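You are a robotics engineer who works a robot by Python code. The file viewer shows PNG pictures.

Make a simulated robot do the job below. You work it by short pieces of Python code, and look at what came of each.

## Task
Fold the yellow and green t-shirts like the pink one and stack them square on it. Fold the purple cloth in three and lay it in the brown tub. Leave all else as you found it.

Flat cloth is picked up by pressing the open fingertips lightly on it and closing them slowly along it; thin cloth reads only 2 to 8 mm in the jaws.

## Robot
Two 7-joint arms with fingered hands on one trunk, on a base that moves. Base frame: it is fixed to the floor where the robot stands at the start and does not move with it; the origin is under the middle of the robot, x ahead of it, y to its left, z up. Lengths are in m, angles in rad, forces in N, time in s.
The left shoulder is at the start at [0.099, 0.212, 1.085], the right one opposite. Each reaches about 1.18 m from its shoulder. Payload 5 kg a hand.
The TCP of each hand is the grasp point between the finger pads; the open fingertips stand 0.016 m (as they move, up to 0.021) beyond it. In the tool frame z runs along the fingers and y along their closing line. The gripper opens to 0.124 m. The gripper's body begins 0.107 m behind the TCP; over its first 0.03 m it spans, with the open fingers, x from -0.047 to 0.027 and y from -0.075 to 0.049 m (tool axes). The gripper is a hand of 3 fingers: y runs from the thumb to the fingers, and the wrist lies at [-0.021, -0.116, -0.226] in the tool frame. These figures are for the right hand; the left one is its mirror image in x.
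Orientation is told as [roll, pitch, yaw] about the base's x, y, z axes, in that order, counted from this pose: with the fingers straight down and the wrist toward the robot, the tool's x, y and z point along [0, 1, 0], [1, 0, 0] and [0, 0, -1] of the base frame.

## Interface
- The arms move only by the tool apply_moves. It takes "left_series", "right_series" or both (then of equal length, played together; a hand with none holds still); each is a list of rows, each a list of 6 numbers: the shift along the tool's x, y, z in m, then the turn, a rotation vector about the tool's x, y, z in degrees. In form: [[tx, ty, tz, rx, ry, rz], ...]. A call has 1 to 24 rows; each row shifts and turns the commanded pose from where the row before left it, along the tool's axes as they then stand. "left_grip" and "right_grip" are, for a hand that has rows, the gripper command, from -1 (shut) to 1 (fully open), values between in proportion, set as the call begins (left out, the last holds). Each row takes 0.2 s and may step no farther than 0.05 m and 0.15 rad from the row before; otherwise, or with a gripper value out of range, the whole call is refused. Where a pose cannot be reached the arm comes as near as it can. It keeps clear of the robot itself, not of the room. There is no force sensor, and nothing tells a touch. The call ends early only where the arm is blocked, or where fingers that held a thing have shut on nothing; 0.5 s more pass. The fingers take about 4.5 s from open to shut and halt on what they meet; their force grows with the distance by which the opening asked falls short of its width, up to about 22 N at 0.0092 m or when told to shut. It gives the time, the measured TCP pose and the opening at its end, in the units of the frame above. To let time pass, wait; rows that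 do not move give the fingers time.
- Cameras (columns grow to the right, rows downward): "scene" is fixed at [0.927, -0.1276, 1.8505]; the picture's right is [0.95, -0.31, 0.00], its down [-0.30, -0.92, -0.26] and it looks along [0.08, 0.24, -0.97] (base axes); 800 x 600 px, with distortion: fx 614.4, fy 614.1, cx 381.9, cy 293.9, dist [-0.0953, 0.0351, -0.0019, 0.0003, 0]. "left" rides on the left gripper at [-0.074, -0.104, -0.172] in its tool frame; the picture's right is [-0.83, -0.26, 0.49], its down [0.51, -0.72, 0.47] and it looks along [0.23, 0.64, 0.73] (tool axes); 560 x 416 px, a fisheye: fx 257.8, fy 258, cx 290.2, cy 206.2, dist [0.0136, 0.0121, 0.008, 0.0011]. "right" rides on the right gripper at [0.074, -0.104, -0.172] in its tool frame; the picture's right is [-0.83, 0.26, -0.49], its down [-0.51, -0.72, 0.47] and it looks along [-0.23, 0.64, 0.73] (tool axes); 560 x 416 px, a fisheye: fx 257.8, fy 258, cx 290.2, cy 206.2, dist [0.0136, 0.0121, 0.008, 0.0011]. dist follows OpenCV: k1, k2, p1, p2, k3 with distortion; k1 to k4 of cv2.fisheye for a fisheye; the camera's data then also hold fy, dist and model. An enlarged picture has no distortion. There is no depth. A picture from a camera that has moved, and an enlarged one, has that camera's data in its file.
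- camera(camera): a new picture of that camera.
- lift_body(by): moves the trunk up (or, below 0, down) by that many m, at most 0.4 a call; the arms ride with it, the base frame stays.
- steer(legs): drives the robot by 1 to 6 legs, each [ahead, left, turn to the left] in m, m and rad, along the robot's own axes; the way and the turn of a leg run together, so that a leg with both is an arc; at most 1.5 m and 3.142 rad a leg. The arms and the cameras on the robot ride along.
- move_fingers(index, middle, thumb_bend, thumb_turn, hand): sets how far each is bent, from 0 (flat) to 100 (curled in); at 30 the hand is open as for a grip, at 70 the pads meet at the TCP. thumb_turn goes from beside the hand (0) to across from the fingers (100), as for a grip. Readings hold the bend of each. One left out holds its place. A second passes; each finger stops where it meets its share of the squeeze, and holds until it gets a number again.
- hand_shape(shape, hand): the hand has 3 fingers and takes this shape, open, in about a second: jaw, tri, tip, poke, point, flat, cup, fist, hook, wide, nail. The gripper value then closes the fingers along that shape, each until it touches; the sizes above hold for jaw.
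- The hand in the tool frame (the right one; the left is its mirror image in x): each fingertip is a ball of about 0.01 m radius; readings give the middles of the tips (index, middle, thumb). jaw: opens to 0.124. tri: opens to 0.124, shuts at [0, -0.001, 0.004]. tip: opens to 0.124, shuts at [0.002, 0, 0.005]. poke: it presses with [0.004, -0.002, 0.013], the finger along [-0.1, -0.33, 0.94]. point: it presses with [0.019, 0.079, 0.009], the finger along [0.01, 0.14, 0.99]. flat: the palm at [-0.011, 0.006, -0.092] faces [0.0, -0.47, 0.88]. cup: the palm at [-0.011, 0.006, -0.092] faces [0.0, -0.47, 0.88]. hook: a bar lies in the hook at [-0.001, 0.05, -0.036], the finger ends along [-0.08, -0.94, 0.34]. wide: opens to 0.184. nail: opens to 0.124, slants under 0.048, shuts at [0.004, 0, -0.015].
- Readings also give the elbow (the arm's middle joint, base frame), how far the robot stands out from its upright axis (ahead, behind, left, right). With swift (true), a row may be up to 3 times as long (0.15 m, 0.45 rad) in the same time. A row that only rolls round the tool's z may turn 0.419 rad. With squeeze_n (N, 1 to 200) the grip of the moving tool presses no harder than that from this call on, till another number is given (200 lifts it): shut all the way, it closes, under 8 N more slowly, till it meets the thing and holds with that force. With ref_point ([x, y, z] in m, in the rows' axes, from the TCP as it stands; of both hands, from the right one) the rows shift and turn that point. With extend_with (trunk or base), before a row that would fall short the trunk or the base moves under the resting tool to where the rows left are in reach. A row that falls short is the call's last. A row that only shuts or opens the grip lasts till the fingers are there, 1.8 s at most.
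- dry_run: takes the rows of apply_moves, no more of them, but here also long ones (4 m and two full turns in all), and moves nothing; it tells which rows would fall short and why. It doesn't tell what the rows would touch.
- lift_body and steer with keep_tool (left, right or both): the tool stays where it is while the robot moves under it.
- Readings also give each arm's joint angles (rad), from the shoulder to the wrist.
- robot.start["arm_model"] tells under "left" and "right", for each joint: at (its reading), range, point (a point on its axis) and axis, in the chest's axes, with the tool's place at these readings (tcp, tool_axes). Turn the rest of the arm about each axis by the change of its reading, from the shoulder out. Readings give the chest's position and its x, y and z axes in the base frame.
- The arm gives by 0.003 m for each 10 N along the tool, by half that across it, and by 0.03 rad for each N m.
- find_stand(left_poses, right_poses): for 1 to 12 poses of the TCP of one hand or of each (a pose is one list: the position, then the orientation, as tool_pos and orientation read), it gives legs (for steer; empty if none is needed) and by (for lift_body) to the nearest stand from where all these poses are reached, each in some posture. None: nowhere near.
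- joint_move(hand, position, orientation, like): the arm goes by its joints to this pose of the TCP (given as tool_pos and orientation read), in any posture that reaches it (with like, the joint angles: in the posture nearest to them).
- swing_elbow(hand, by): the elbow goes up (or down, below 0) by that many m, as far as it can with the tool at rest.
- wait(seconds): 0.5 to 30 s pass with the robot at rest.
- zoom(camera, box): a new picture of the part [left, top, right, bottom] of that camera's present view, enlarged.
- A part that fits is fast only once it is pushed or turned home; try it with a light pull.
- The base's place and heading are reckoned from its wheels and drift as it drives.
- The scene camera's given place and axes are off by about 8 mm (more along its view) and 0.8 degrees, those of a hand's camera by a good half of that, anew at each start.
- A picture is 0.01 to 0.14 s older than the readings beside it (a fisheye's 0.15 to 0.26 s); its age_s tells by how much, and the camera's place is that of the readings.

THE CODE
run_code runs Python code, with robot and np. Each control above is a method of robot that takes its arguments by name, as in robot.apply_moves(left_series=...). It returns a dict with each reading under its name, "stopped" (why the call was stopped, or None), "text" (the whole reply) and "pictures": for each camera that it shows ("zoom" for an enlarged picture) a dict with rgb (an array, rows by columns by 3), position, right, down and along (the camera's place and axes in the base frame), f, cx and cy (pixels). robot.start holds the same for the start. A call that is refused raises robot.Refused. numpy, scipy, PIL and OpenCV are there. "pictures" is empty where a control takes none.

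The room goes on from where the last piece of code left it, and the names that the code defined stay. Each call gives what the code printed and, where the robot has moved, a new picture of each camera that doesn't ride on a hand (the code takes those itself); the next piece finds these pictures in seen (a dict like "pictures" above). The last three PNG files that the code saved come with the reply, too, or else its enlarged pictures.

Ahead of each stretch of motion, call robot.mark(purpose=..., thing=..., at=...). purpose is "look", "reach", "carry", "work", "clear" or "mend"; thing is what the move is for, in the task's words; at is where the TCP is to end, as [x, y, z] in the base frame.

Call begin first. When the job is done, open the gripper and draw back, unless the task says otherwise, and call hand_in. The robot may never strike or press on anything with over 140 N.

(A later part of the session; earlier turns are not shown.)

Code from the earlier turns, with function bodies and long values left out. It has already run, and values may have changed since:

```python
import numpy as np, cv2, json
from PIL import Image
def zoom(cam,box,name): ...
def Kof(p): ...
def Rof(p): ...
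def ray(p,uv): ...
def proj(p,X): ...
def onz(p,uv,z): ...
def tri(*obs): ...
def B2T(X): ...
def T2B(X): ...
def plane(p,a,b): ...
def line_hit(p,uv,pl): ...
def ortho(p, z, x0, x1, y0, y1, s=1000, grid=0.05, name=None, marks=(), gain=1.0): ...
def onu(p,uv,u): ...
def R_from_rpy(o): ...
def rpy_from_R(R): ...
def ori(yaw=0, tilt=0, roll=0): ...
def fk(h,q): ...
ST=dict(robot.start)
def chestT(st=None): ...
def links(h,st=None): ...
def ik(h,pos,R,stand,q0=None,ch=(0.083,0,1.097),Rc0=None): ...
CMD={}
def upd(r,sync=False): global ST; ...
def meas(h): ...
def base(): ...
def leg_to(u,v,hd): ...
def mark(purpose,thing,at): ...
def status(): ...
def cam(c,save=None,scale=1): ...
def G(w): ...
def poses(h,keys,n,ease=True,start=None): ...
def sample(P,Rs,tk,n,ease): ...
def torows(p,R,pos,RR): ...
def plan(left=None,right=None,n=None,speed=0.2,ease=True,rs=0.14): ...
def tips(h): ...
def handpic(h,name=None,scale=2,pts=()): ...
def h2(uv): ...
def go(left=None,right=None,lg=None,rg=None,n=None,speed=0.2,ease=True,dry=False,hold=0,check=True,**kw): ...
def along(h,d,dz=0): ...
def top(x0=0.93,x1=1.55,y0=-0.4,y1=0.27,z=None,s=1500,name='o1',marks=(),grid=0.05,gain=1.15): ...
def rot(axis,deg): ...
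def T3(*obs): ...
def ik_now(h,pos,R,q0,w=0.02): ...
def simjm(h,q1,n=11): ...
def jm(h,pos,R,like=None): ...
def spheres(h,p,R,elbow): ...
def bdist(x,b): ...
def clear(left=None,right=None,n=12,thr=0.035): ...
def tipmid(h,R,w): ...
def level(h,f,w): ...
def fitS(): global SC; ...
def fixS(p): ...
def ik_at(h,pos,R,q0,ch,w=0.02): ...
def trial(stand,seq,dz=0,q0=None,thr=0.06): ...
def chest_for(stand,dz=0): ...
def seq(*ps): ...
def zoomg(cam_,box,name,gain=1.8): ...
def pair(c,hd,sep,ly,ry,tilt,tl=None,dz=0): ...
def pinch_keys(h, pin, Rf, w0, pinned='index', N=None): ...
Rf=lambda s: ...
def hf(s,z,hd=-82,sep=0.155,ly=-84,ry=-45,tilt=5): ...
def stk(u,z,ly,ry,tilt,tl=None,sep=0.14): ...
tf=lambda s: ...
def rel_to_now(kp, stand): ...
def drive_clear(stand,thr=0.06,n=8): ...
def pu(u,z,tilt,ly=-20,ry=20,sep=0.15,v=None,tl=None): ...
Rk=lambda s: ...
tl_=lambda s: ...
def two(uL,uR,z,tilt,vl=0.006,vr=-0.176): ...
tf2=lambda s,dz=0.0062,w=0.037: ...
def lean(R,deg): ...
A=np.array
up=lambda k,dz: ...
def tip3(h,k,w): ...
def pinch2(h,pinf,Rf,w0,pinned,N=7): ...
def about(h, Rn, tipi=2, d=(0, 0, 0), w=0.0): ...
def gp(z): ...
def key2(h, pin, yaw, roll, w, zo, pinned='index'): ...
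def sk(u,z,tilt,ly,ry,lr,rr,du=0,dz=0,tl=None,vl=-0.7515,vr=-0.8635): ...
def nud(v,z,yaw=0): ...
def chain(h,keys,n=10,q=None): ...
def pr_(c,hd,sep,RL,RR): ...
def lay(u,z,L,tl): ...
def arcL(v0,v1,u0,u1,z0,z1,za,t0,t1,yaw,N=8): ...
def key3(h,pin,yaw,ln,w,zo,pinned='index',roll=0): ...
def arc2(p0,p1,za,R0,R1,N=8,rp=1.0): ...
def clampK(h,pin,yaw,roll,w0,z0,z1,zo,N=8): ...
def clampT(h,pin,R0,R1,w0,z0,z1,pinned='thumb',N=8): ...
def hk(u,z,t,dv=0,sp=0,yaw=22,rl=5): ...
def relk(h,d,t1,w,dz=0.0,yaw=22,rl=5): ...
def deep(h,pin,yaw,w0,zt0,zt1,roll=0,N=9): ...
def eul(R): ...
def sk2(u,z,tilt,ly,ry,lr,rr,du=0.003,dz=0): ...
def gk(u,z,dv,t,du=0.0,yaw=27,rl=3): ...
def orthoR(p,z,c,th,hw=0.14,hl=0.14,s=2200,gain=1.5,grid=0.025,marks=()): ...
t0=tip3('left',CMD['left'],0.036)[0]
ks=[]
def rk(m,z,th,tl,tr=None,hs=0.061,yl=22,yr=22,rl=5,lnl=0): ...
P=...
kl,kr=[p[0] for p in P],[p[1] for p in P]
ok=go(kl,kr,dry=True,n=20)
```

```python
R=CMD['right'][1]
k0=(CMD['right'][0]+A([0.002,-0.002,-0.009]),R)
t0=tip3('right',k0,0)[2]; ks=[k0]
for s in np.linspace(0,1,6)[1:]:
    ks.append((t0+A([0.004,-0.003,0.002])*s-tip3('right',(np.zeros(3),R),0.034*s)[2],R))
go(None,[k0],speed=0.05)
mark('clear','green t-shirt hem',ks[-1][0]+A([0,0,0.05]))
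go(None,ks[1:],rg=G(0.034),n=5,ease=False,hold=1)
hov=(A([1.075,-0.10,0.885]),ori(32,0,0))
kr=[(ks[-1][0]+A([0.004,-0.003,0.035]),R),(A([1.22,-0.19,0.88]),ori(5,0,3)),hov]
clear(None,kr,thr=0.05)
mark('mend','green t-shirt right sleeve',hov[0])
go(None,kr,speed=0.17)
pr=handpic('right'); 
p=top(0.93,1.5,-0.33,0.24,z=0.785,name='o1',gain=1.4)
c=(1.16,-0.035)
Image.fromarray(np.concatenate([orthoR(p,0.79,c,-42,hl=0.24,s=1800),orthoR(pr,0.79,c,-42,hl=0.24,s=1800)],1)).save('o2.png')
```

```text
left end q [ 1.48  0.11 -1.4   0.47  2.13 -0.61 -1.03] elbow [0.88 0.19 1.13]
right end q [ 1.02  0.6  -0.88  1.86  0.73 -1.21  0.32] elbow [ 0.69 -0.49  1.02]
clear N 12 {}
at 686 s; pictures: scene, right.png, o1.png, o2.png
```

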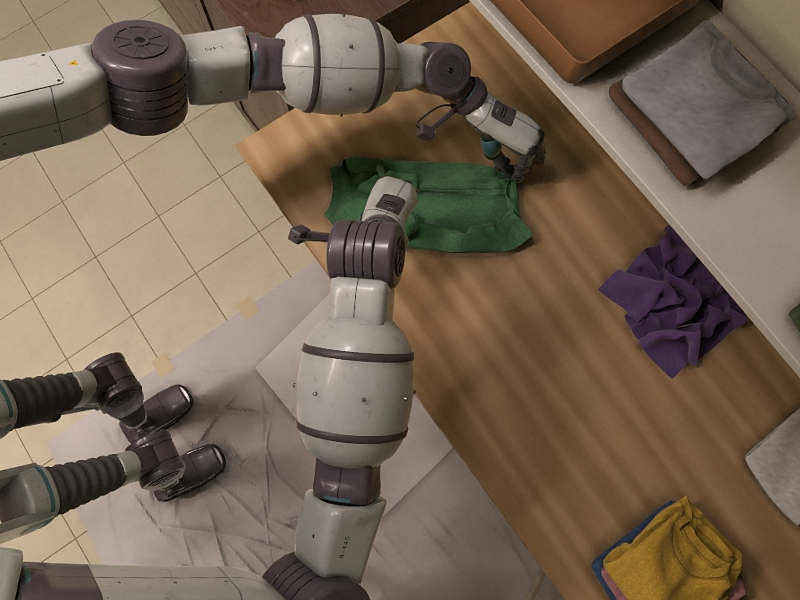

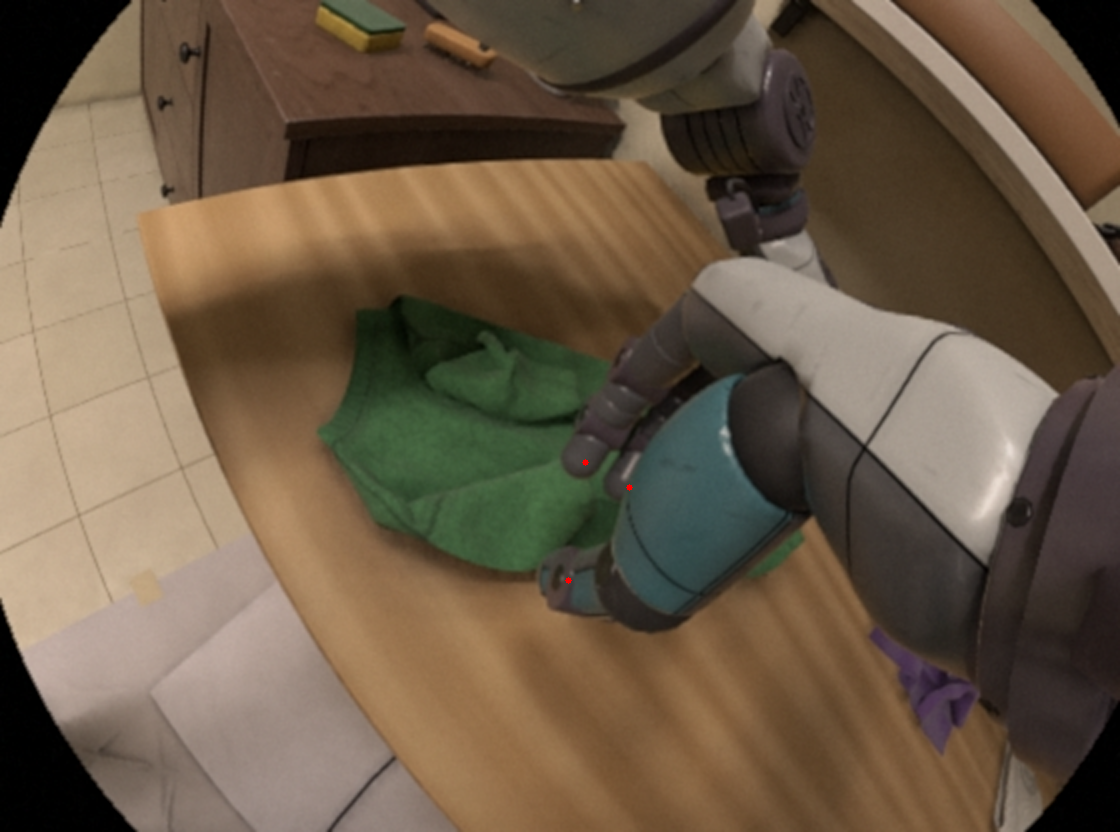

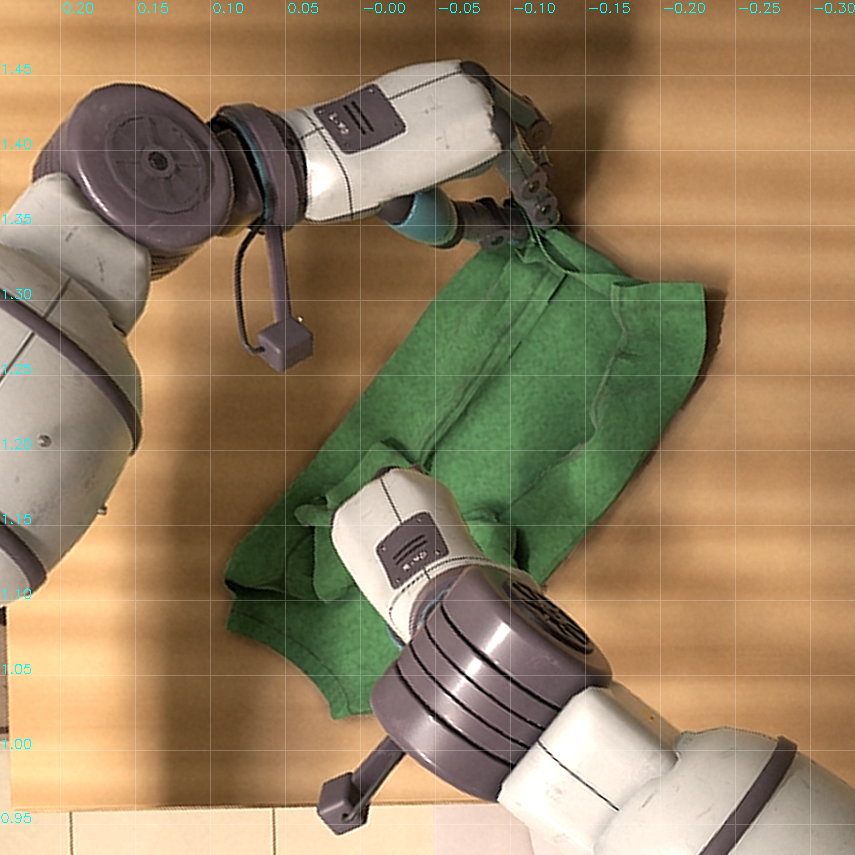

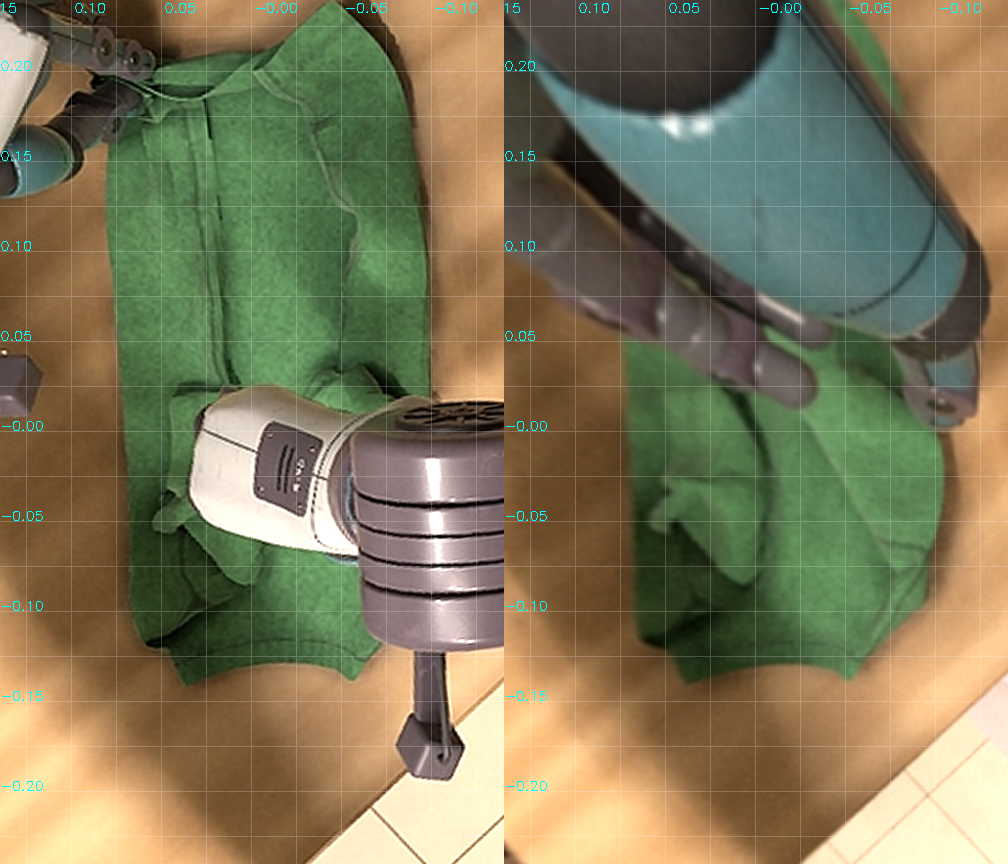

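```python
zr=zoomg('right',[170,180,330,310],'zr',2.0); pl=handpic('left'); zl=zoomg('left',[440,250,560,400],'zl',1.8)
```

```text
at 686 s; pictures: zr.png, left.png, zl.png
```

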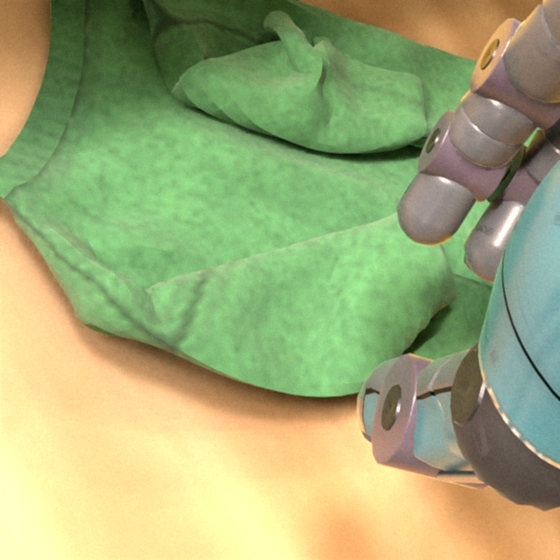

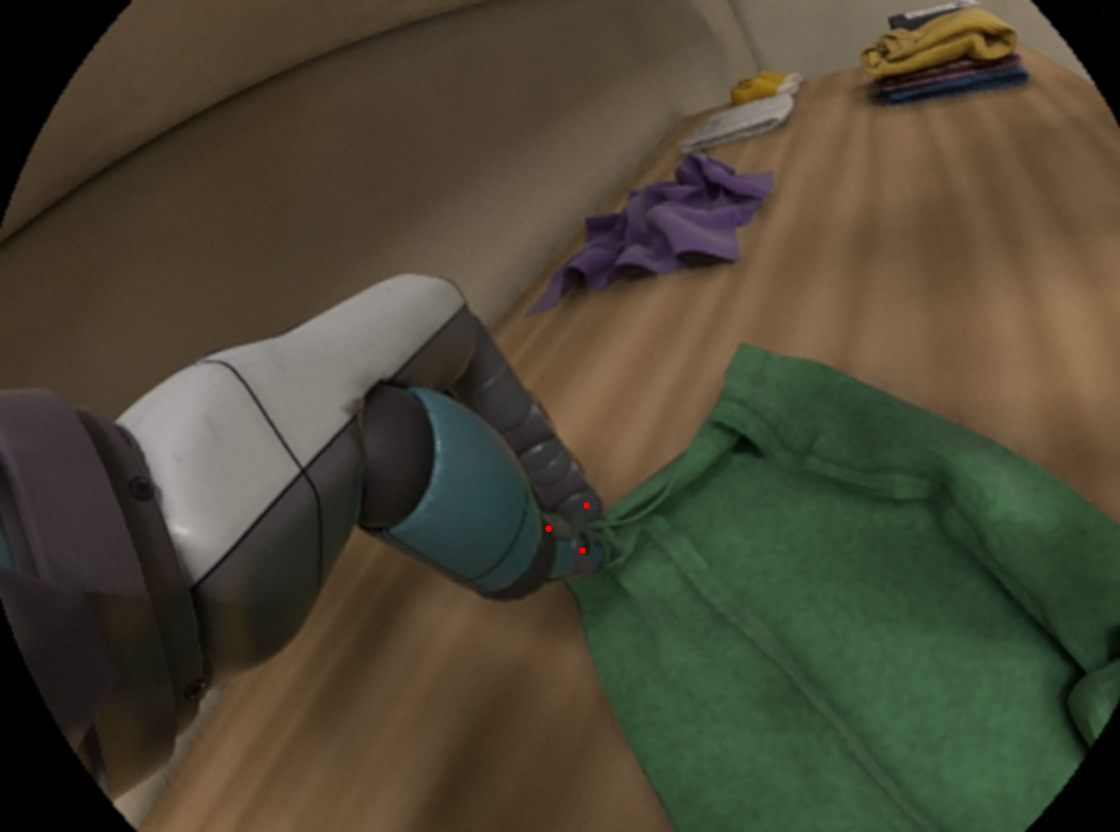

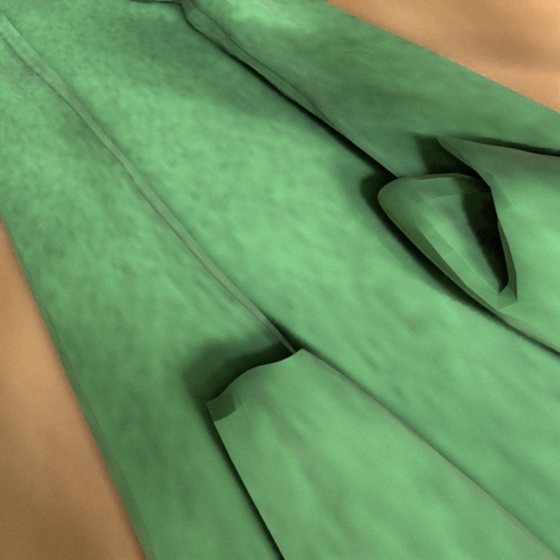

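```python
th=-42; aa=A([np.cos(np.radians(th)),np.sin(np.radians(th))]); bb=A([-aa[1],aa[0]]); c=A([1.16,-0.035])
def ab(X): X=np.ravel(X); return np.round([(X[:2]-c)@aa,(X[:2]-c)@bb,X[2]],4)
def uv_(a,b,z): return np.r_[c+a*aa+b*bb,z]
for n,u1,u2 in [('cuff outer',(455,298),(440,140)),('cuff top',(400,213),(515,295)),('cuff top2',(445,255),(492,190)),('L cuff a',(425,80),(207,403)),('L cuff b',(425,140),(302,350))]:
    X,e=T3((zr,u1),(zl,u2)); print(n,ab(X),e)
for z in (0.79,0.80,0.81):
    print(z,[ab(B2T(onz(zl,u,z))).tolist() for u in [(380,195),(440,140),(492,190),(515,295),(500,308),(559,345)]])
    print('   r',[ab(B2T(onz(zr,u,z))).tolist() for u in [(150,290),(300,243),(400,213),(455,298),(405,350),(320,397)]])
```

```text
cuff outer [ 0.0404 -0.0544  0.7888] [0.0021, 0.0021]
cuff top [ 0.0149 -0.0257  0.7919] [0.001, 0.001]
cuff top2 [ 0.0296 -0.0428  0.8001] [0.0014, 0.0014]
L cuff a [0.0242 0.0503 0.7903] [0.001, 0.001]
L cuff b [0.025  0.0198 0.7875] [0.0029, 0.0029]
0.79 [[0.0361, -0.0263, 0.79], [0.0386, -0.0524, 0.79], [0.0278, -0.0474, 0.79], [0.0154, -0.027, 0.79], [0.0151, -0.0221, 0.79], [0.009, -0.0239, 0.79]]
   r [[-0.0769, -0.0792, 0.79], [-0.0268, -0.0489, 0.79], [0.015, -0.0241, 0.79], [0.0418, -0.0558, 0.79], [0.0197, -0.0816, 0.79], [-0.013, -0.1044, 0.79]]
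0.8 [[0.0361, -0.0222, 0.8], [0.0385, -0.0467, 0.8], [0.0283, -0.042, 0.8], [0.0167, -0.0229, 0.8], [0.0164, -0.0182, 0.8], [0.0107, -0.02, 0.8]]
   r [[-0.0785, -0.0832, 0.8], [-0.0303, -0.054, 0.8], [0.0099, -0.0301, 0.8], [0.0358, -0.0606, 0.8], [0.0144, -0.0855, 0.8], [-0.017, -0.1074, 0.8]]
0.81 [[0.0361, -0.0181, 0.81], [0.0384, -0.0409, 0.81], [0.0289, -0.0366, 0.81], [0.0181, -0.0187, 0.81], [0.0177, -0.0144, 0.81], [0.0124, -0.016, 0.81]]
   r [[-0.0801, -0.0871, 0.81], [-0.0338, -0.059, 0.81], [0.0049, -0.0362, 0.81], [0.0297, -0.0654, 0.81], [0.0092, -0.0893, 0.81], [-0.021, -0.1104, 0.81]]
at 686 s; pictures: none, as the robot has not moved
```

```python
Rp=ori(66,-1,0); tc=uv_(-0.006,-0.046,0.8052)
print(tc,[ab(t).tolist() for t in tip3('right',(tc,Rp),0.036)],[ab(t).tolist() for t in tip3('right',(tc,Rp),0)])
clear(None,[(tc+A([0,0,0.03]),Rp),(tc,Rp)],thr=0.06)
mark('mend','green t-shirt right sleeve',tc)
go(None,[(tc+A([0,0,0.03]),Rp),(tc,Rp)],rg=G(0.036),speed=0.1)
pr=handpic('right'); zl=zoomg('left',[440,250,560,400],'zl',1.8)
```

```text
[ 1.1248 -0.0652  0.8052] [[-0.0232, -0.0222, 0.7999], [0.0006, -0.0145, 0.7997], [0.0026, -0.0727, 0.8021]] [[-0.0176, -0.0394, 0.8002], [0.0061, -0.0316, 0.8], [-0.0028, -0.0556, 0.8018]]
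left end q [ 1.48  0.11 -1.4   0.47  2.13 -0.61 -1.03] elbow [0.88 0.19 1.13]
right end q [ 1.12  0.46 -0.96  1.44  1.18 -1.08 -0.54] elbow [ 0.74 -0.43  1.03]
clear N 12 {('left', 'wrist', 'shelf'): (0.058, 0), ('LR', 'cam', 'knuckle'): (0.017, 7), ('LR', 'cam', 'palm'): (0.044, 9)}
at 688 s; pictures: scene, right.png, zl.png
```

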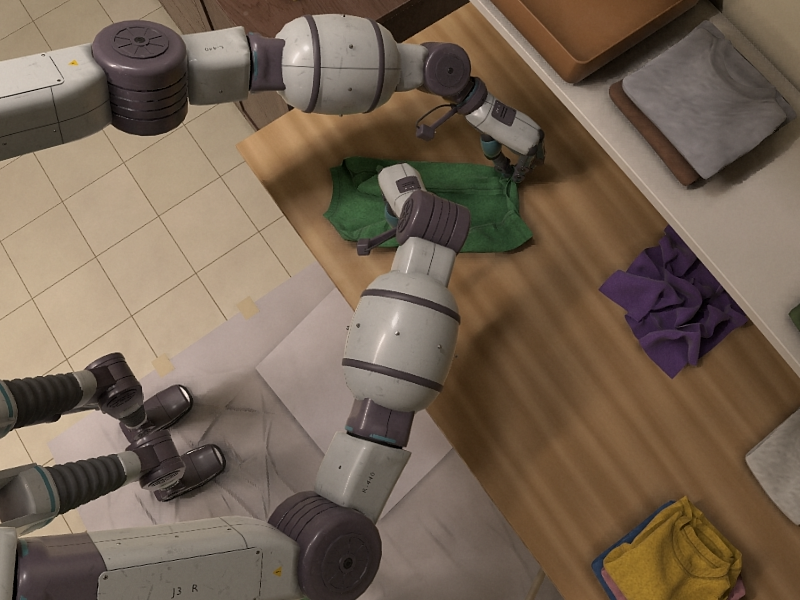

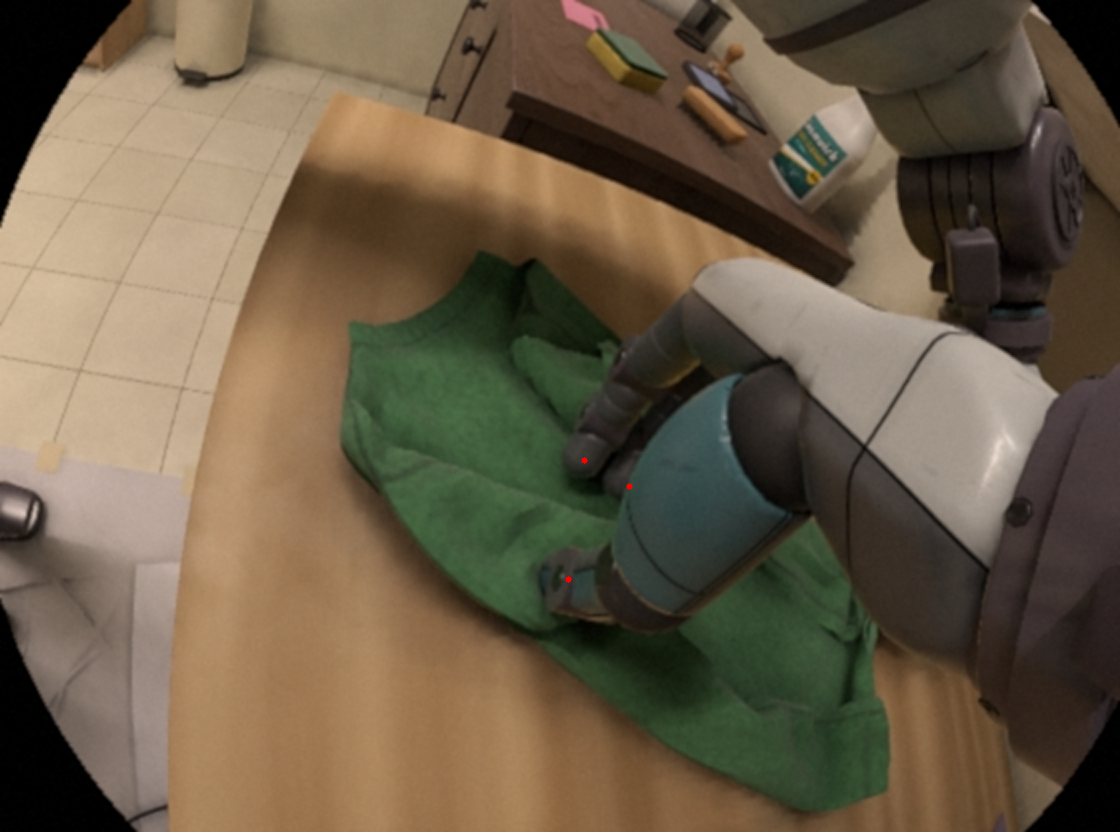

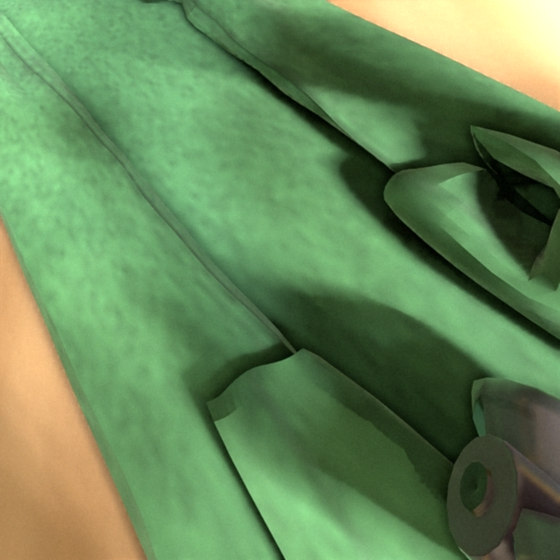

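```python
go(None,[(tc+A([0,0,-0.0005]),Rp)],rg=-1,n=8,ease=False,hold=2)
status()
print([(n,c_.round(3)) for n,c_,r in spheres('left',*meas('left'),B2T(ST['left_elbow'])) if n=='cam'])
for yaw,t in((72,8),(80,12),(85,16)):
    kr=[(uv_(-0.012,-0.034,0.832),ori((66+yaw)/2,t/2)),(uv_(-0.028,-0.005,0.832),ori(yaw,t)),(uv_(-0.034,0.008,0.822),ori(yaw,t))]
    clear(None,kr,thr=0.06)
pr=handpic('right'); zl=zoomg('left',[440,250,560,400],'zl',1.8)
```

```text
t 691.8 base [ 0.384 -0.017 -2.865] chest [ 0.4099 -0.0172  1.3265]
left tcp [ 1.3499 -0.1117  0.8085] err [-0.001  -0.0011 -0.0005] rot err [-0.     0.006 -0.001] w 0.0 elbow [0.88 0.19 1.13] q [ 1.48  0.11 -1.4   0.47  2.14 -0.61 -1.03] bend [68.0, 71.0, 70.0, 100.0]
right tcp [ 1.1252 -0.0648  0.8044] err [ 0.0004  0.0004 -0.0003] rot err [ 0. -0.  0.] w 0.0 elbow [ 0.74 -0.43  1.03] q [ 1.12  0.47 -0.97  1.44  1.18 -1.08 -0.53] bend [71.0, 70.0, 70.0, 100.0]
[('cam', array([ 1.213, -0.03 ,  0.951]))]
left end q [ 1.48  0.11 -1.4   0.47  2.13 -0.61 -1.03] elbow [0.88 0.19 1.13]
right end q [ 1.12  0.39 -0.93  1.37  1.31 -1.02 -0.72] elbow [ 0.75 -0.4   1.02]
clear N 12 {('left', 'wrist', 'shelf'): (0.058, 0), ('LR', 'cam', 'palm'): (0.015, 11), ('LR', 'cam', 'knuckle'): (0.022, 5), ('LR', 'fore0', 'knuckle'): (0.054, 9), ('LR', 'fore1', 'knuckle'): (0.057, 9)}
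left end q [ 1.48  0.11 -1.4   0.47  2.13 -0.61 -1.03] elbow [0.88 0.19 1.13]
right end q [ 1.12  0.37 -0.89  1.29  1.47 -1.07 -0.96] elbow [ 0.75 -0.39  1.02]
clear N 12 {('left', 'wrist', 'shelf'): (0.058, 0), ('LR', 'cam', 'palm'): (0.014, 11), ('LR', 'cam', 'knuckle'): (0.024, 6), ('LR', 'fore0', 'knuckle'): (0.058, 10), ('LR', 'fore1', 'knuckle'): (0.059, 9)}
left end q [ 1.48  0.11 -1.4   0.47  2.13 -0.61 -1.03] elbow [0.88 0.19 1.13]
right end q [ 1.11  0.35 -0.85  1.23  1.57 -1.12 -1.13] elbow [ 0.75 -0.38  1.01]
clear N 12 {('left', 'wrist', 'shelf'): (0.058, 0), ('LR', 'cam', 'palm'): (0.014, 11), ('LR', 'cam', 'knuckle'): (0.025, 8)}
at 692 s; pictures: scene, right.png, zl.png
```

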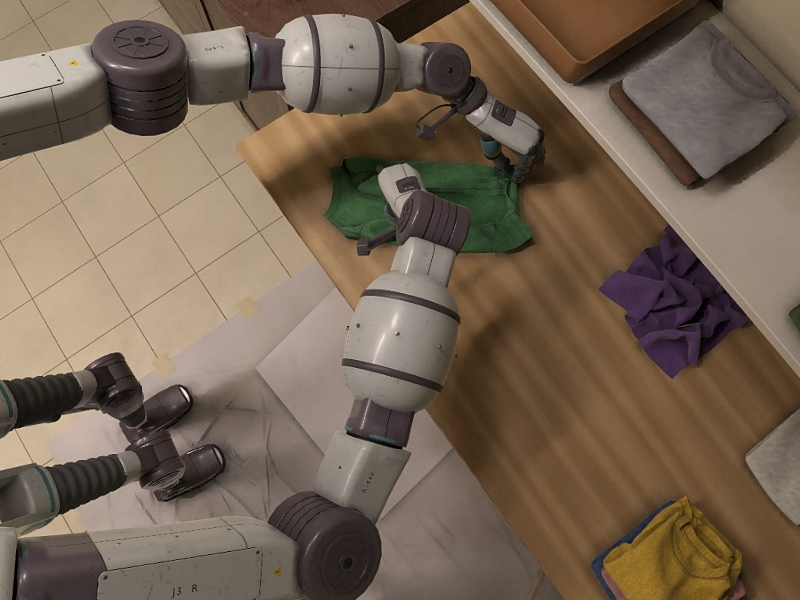

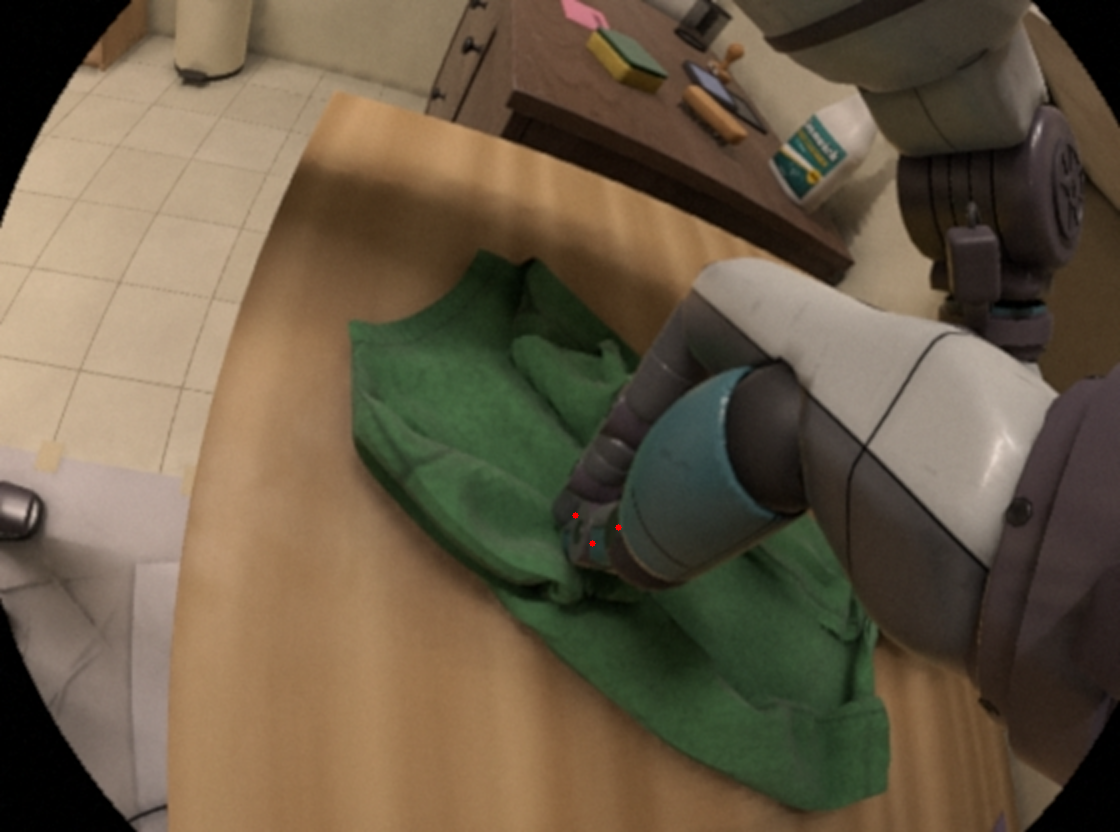

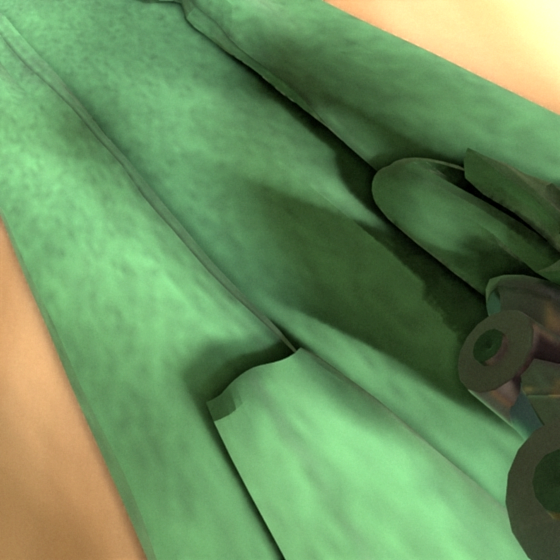

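```python
kr=[(uv_(-0.012,-0.036,0.828),lean(ori(70,0),10)),(uv_(-0.028,-0.008,0.832),lean(ori(76,2),18)),(uv_(-0.034,0.006,0.822),lean(ori(78,0),20))]
clear(None,kr,thr=0.06)
go(None,kr[:1],speed=0.05)
pr=handpic('right'); zl=zoomg('left',[440,250,560,400],'zl',1.8)
```

```text
left end q [ 1.48  0.11 -1.4   0.47  2.13 -0.61 -1.03] elbow [0.88 0.19 1.13]
right end q [ 1.1   0.45 -1.02  1.55  1.03 -0.89 -0.72] elbow [ 0.73 -0.43  1.02]
clear N 12 {('left', 'wrist', 'shelf'): (0.058, 0), ('LR', 'cam', 'palm'): (0.046, 11), ('LR', 'cam', 'knuckle'): (0.035, 2), ('LR', 'fore1', 'knuckle'): (0.055, 9)}
at 693 s; pictures: scene, right.png, zl.png
```

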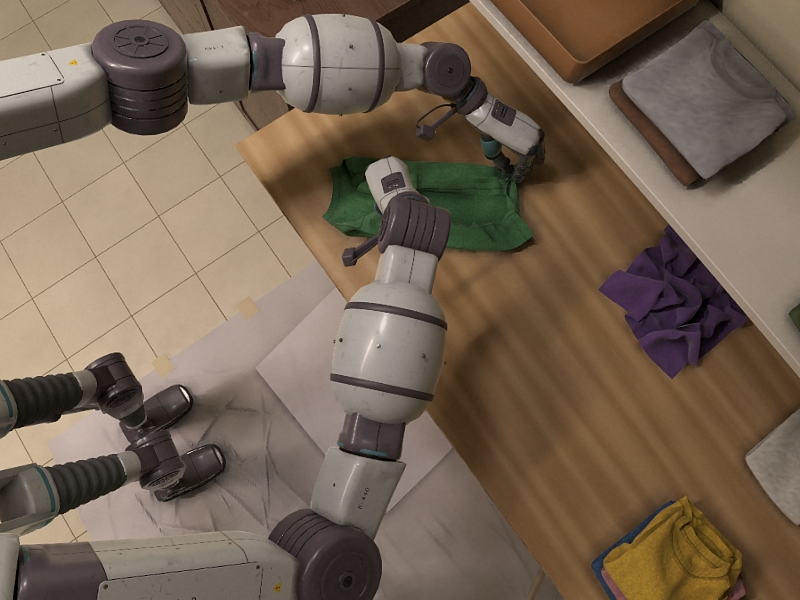

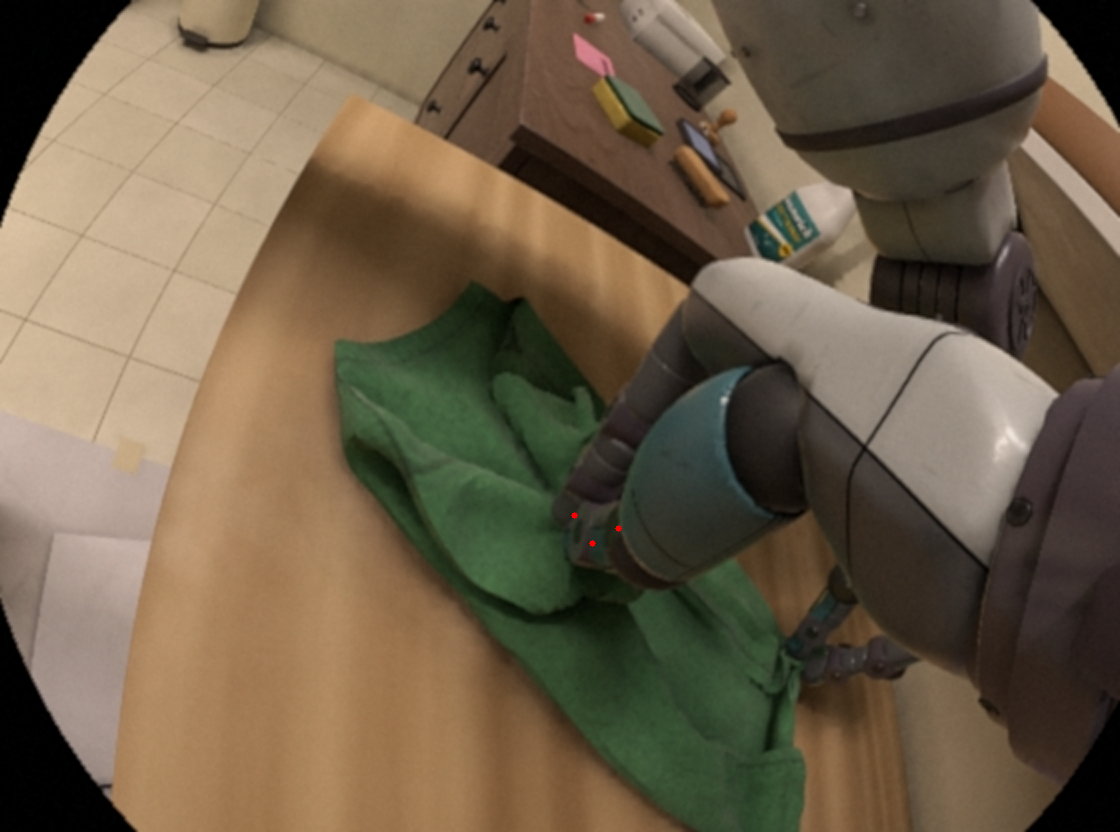

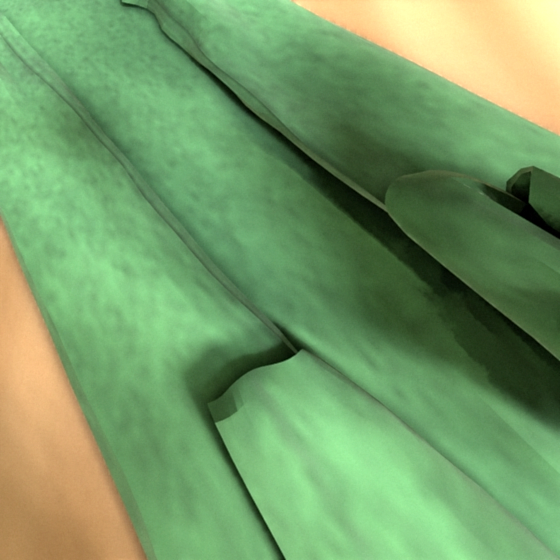

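```python
a0=orthoR(pr,0.787,c,-42,hl=0.2,s=1800)
go(None,[(uv_(-0.024,-0.016,0.826),lean(ori(75,0),17))],speed=0.04)
pr=handpic('right')
Image.fromarray(np.concatenate([a0,orthoR(pr,0.787,c,-42,hl=0.2,s=1800)],1)).save('o2.png')
```

```text
at 695 s; pictures: scene, right.png, o2.png
```

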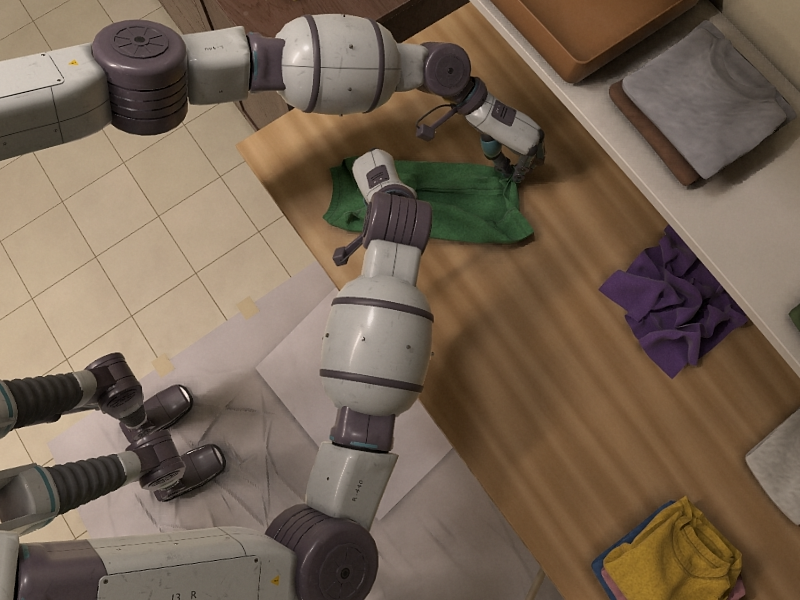

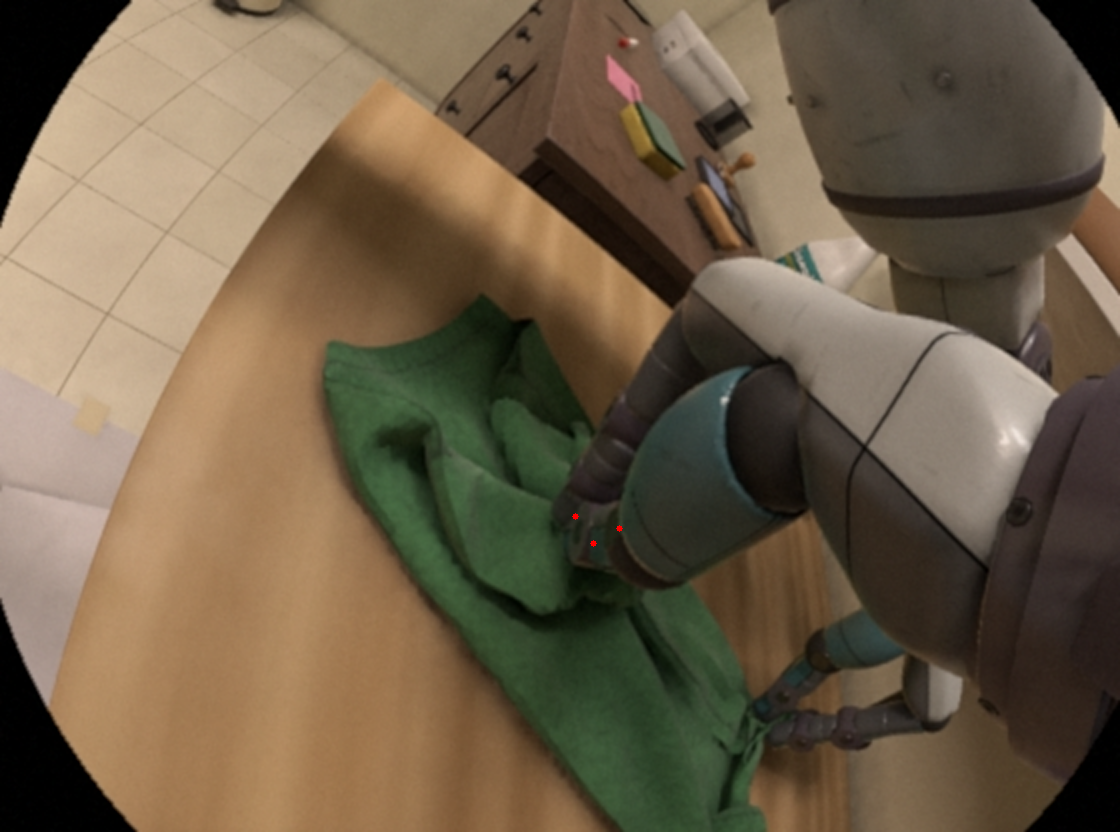

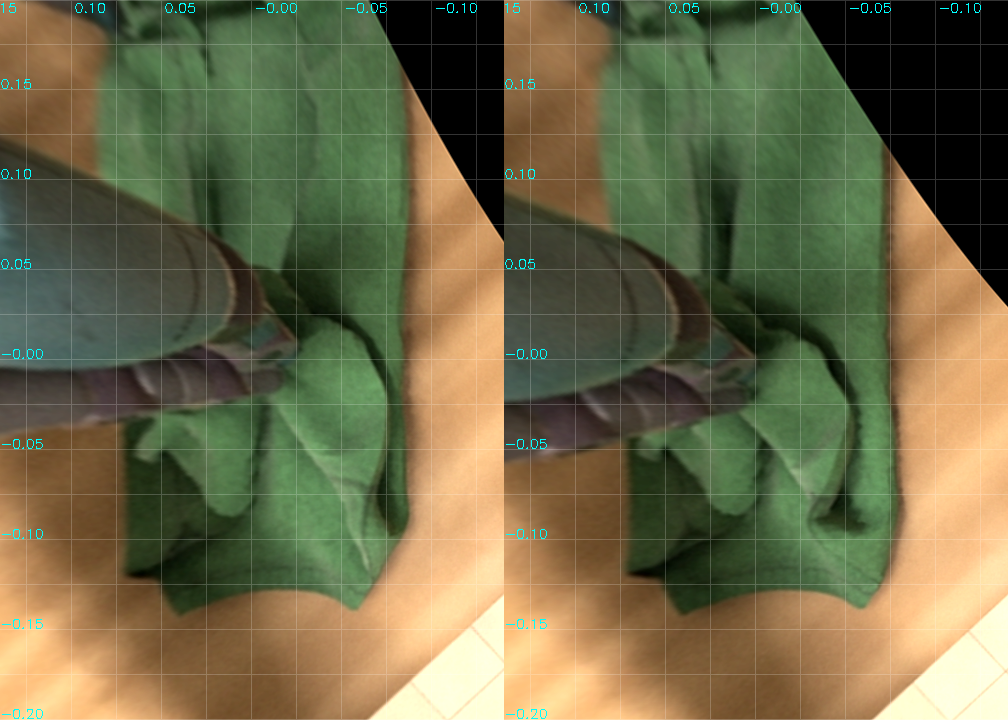

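```python
R=lean(ori(75,-6),15)
k0=(uv_(-0.023,-0.020,0.813),R)
go(None,[k0],speed=0.04)
p1=along('right',0.010,0.001)
mark('clear','green t-shirt right sleeve',p1+A([0,0,0.05]))
go(None,[(p1,R)],rg=G(0.03),n=5,ease=False,hold=1)
hov=(uv_(0.195,-0.06,0.852),ori(-18,0,5))
kr=[(p1+A([-0.003,0,0.03]),R),(A([1.125,-0.11,0.87]),lean(ori(45,0),6)),(A([1.20,-0.18,0.868]),ori(8,0,5)),hov]
clear(None,kr,thr=0.06,n=20); print(hov[0])
```

```text
left end q [ 1.49  0.11 -1.4   0.48  2.13 -0.61 -1.03] elbow [0.88 0.19 1.13]
right end q [ 1.09  0.37 -0.69  1.35  0.3  -1.27  0.85] elbow [ 0.74 -0.4   1.01]
clear N 20 {('left', 'wrist', 'shelf'): (0.058, 0), ('LR', 'cam', 'palm'): (0.043, 0), ('LR', 'cam', 'knuckle'): (0.026, 5), ('LR', 'fore1', 'knuckle'): (0.041, 2), ('LR', 'fore0', 'knuckle'): (0.054, 2), ('LR', 'fore1', 'palm'): (0.057, 1), ('LR', 'fore2', 'knuckle'): (0.054, 2)}
[ 1.2648 -0.2101  0.852 ]
at 697 s; pictures: scene
```

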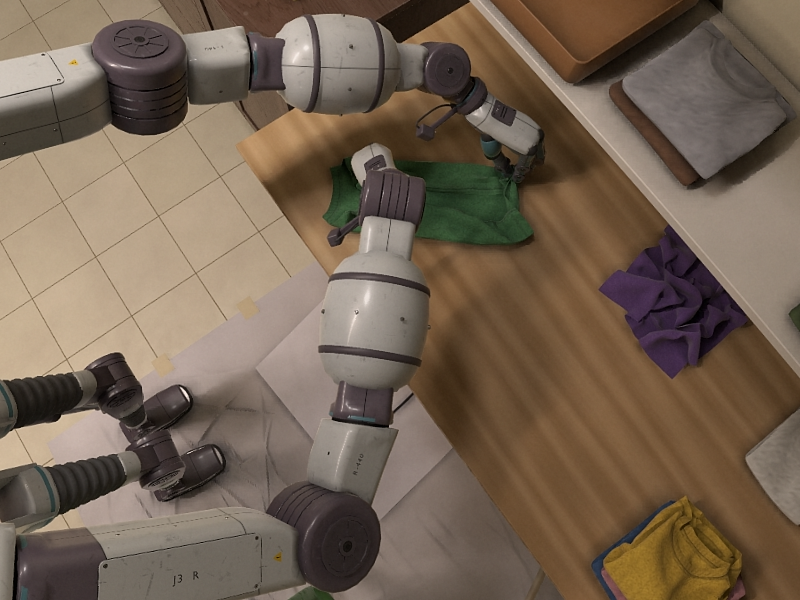

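```python
kr=[(p1+A([-0.003,0,0.03]),R),(A([1.11,-0.115,0.87]),lean(ori(48,0),10)),(A([1.19,-0.19,0.868]),ori(10,2,5)),hov]
clear(None,kr,thr=0.045,n=20)
mark('reach','green t-shirt hem',hov[0]-A([0,0,0.055]))
go(None,kr,rg=G(0.042),speed=0.15)
pr=handpic('right'); pl=handpic('left')
p=top(0.93,1.5,-0.33,0.24,z=0.785,name='o1',gain=1.4)
Image.fromarray(np.concatenate([orthoR(p,0.79,c+0.05*aa,-42,hl=0.22,s=1800),orthoR(pr,0.79,c+0.05*aa,-42,hl=0.22,s=1800),orthoR(pl,0.79,c+0.05*aa,-42,hl=0.22,s=1800)],1)).save('o2.png')
```

```text
left end q [ 1.49  0.11 -1.4   0.48  2.13 -0.61 -1.03] elbow [0.88 0.19 1.13]
right end q [ 1.08  0.36 -0.67  1.35  0.29 -1.28  0.83] elbow [ 0.74 -0.39  1.01]
clear N 20 {('LR', 'cam', 'palm'): (0.042, 0), ('LR', 'fore1', 'knuckle'): (0.042, 2), ('LR', 'cam', 'knuckle'): (0.04, 4)}
at 701 s; pictures: scene, left.png, o1.png, o2.png
```

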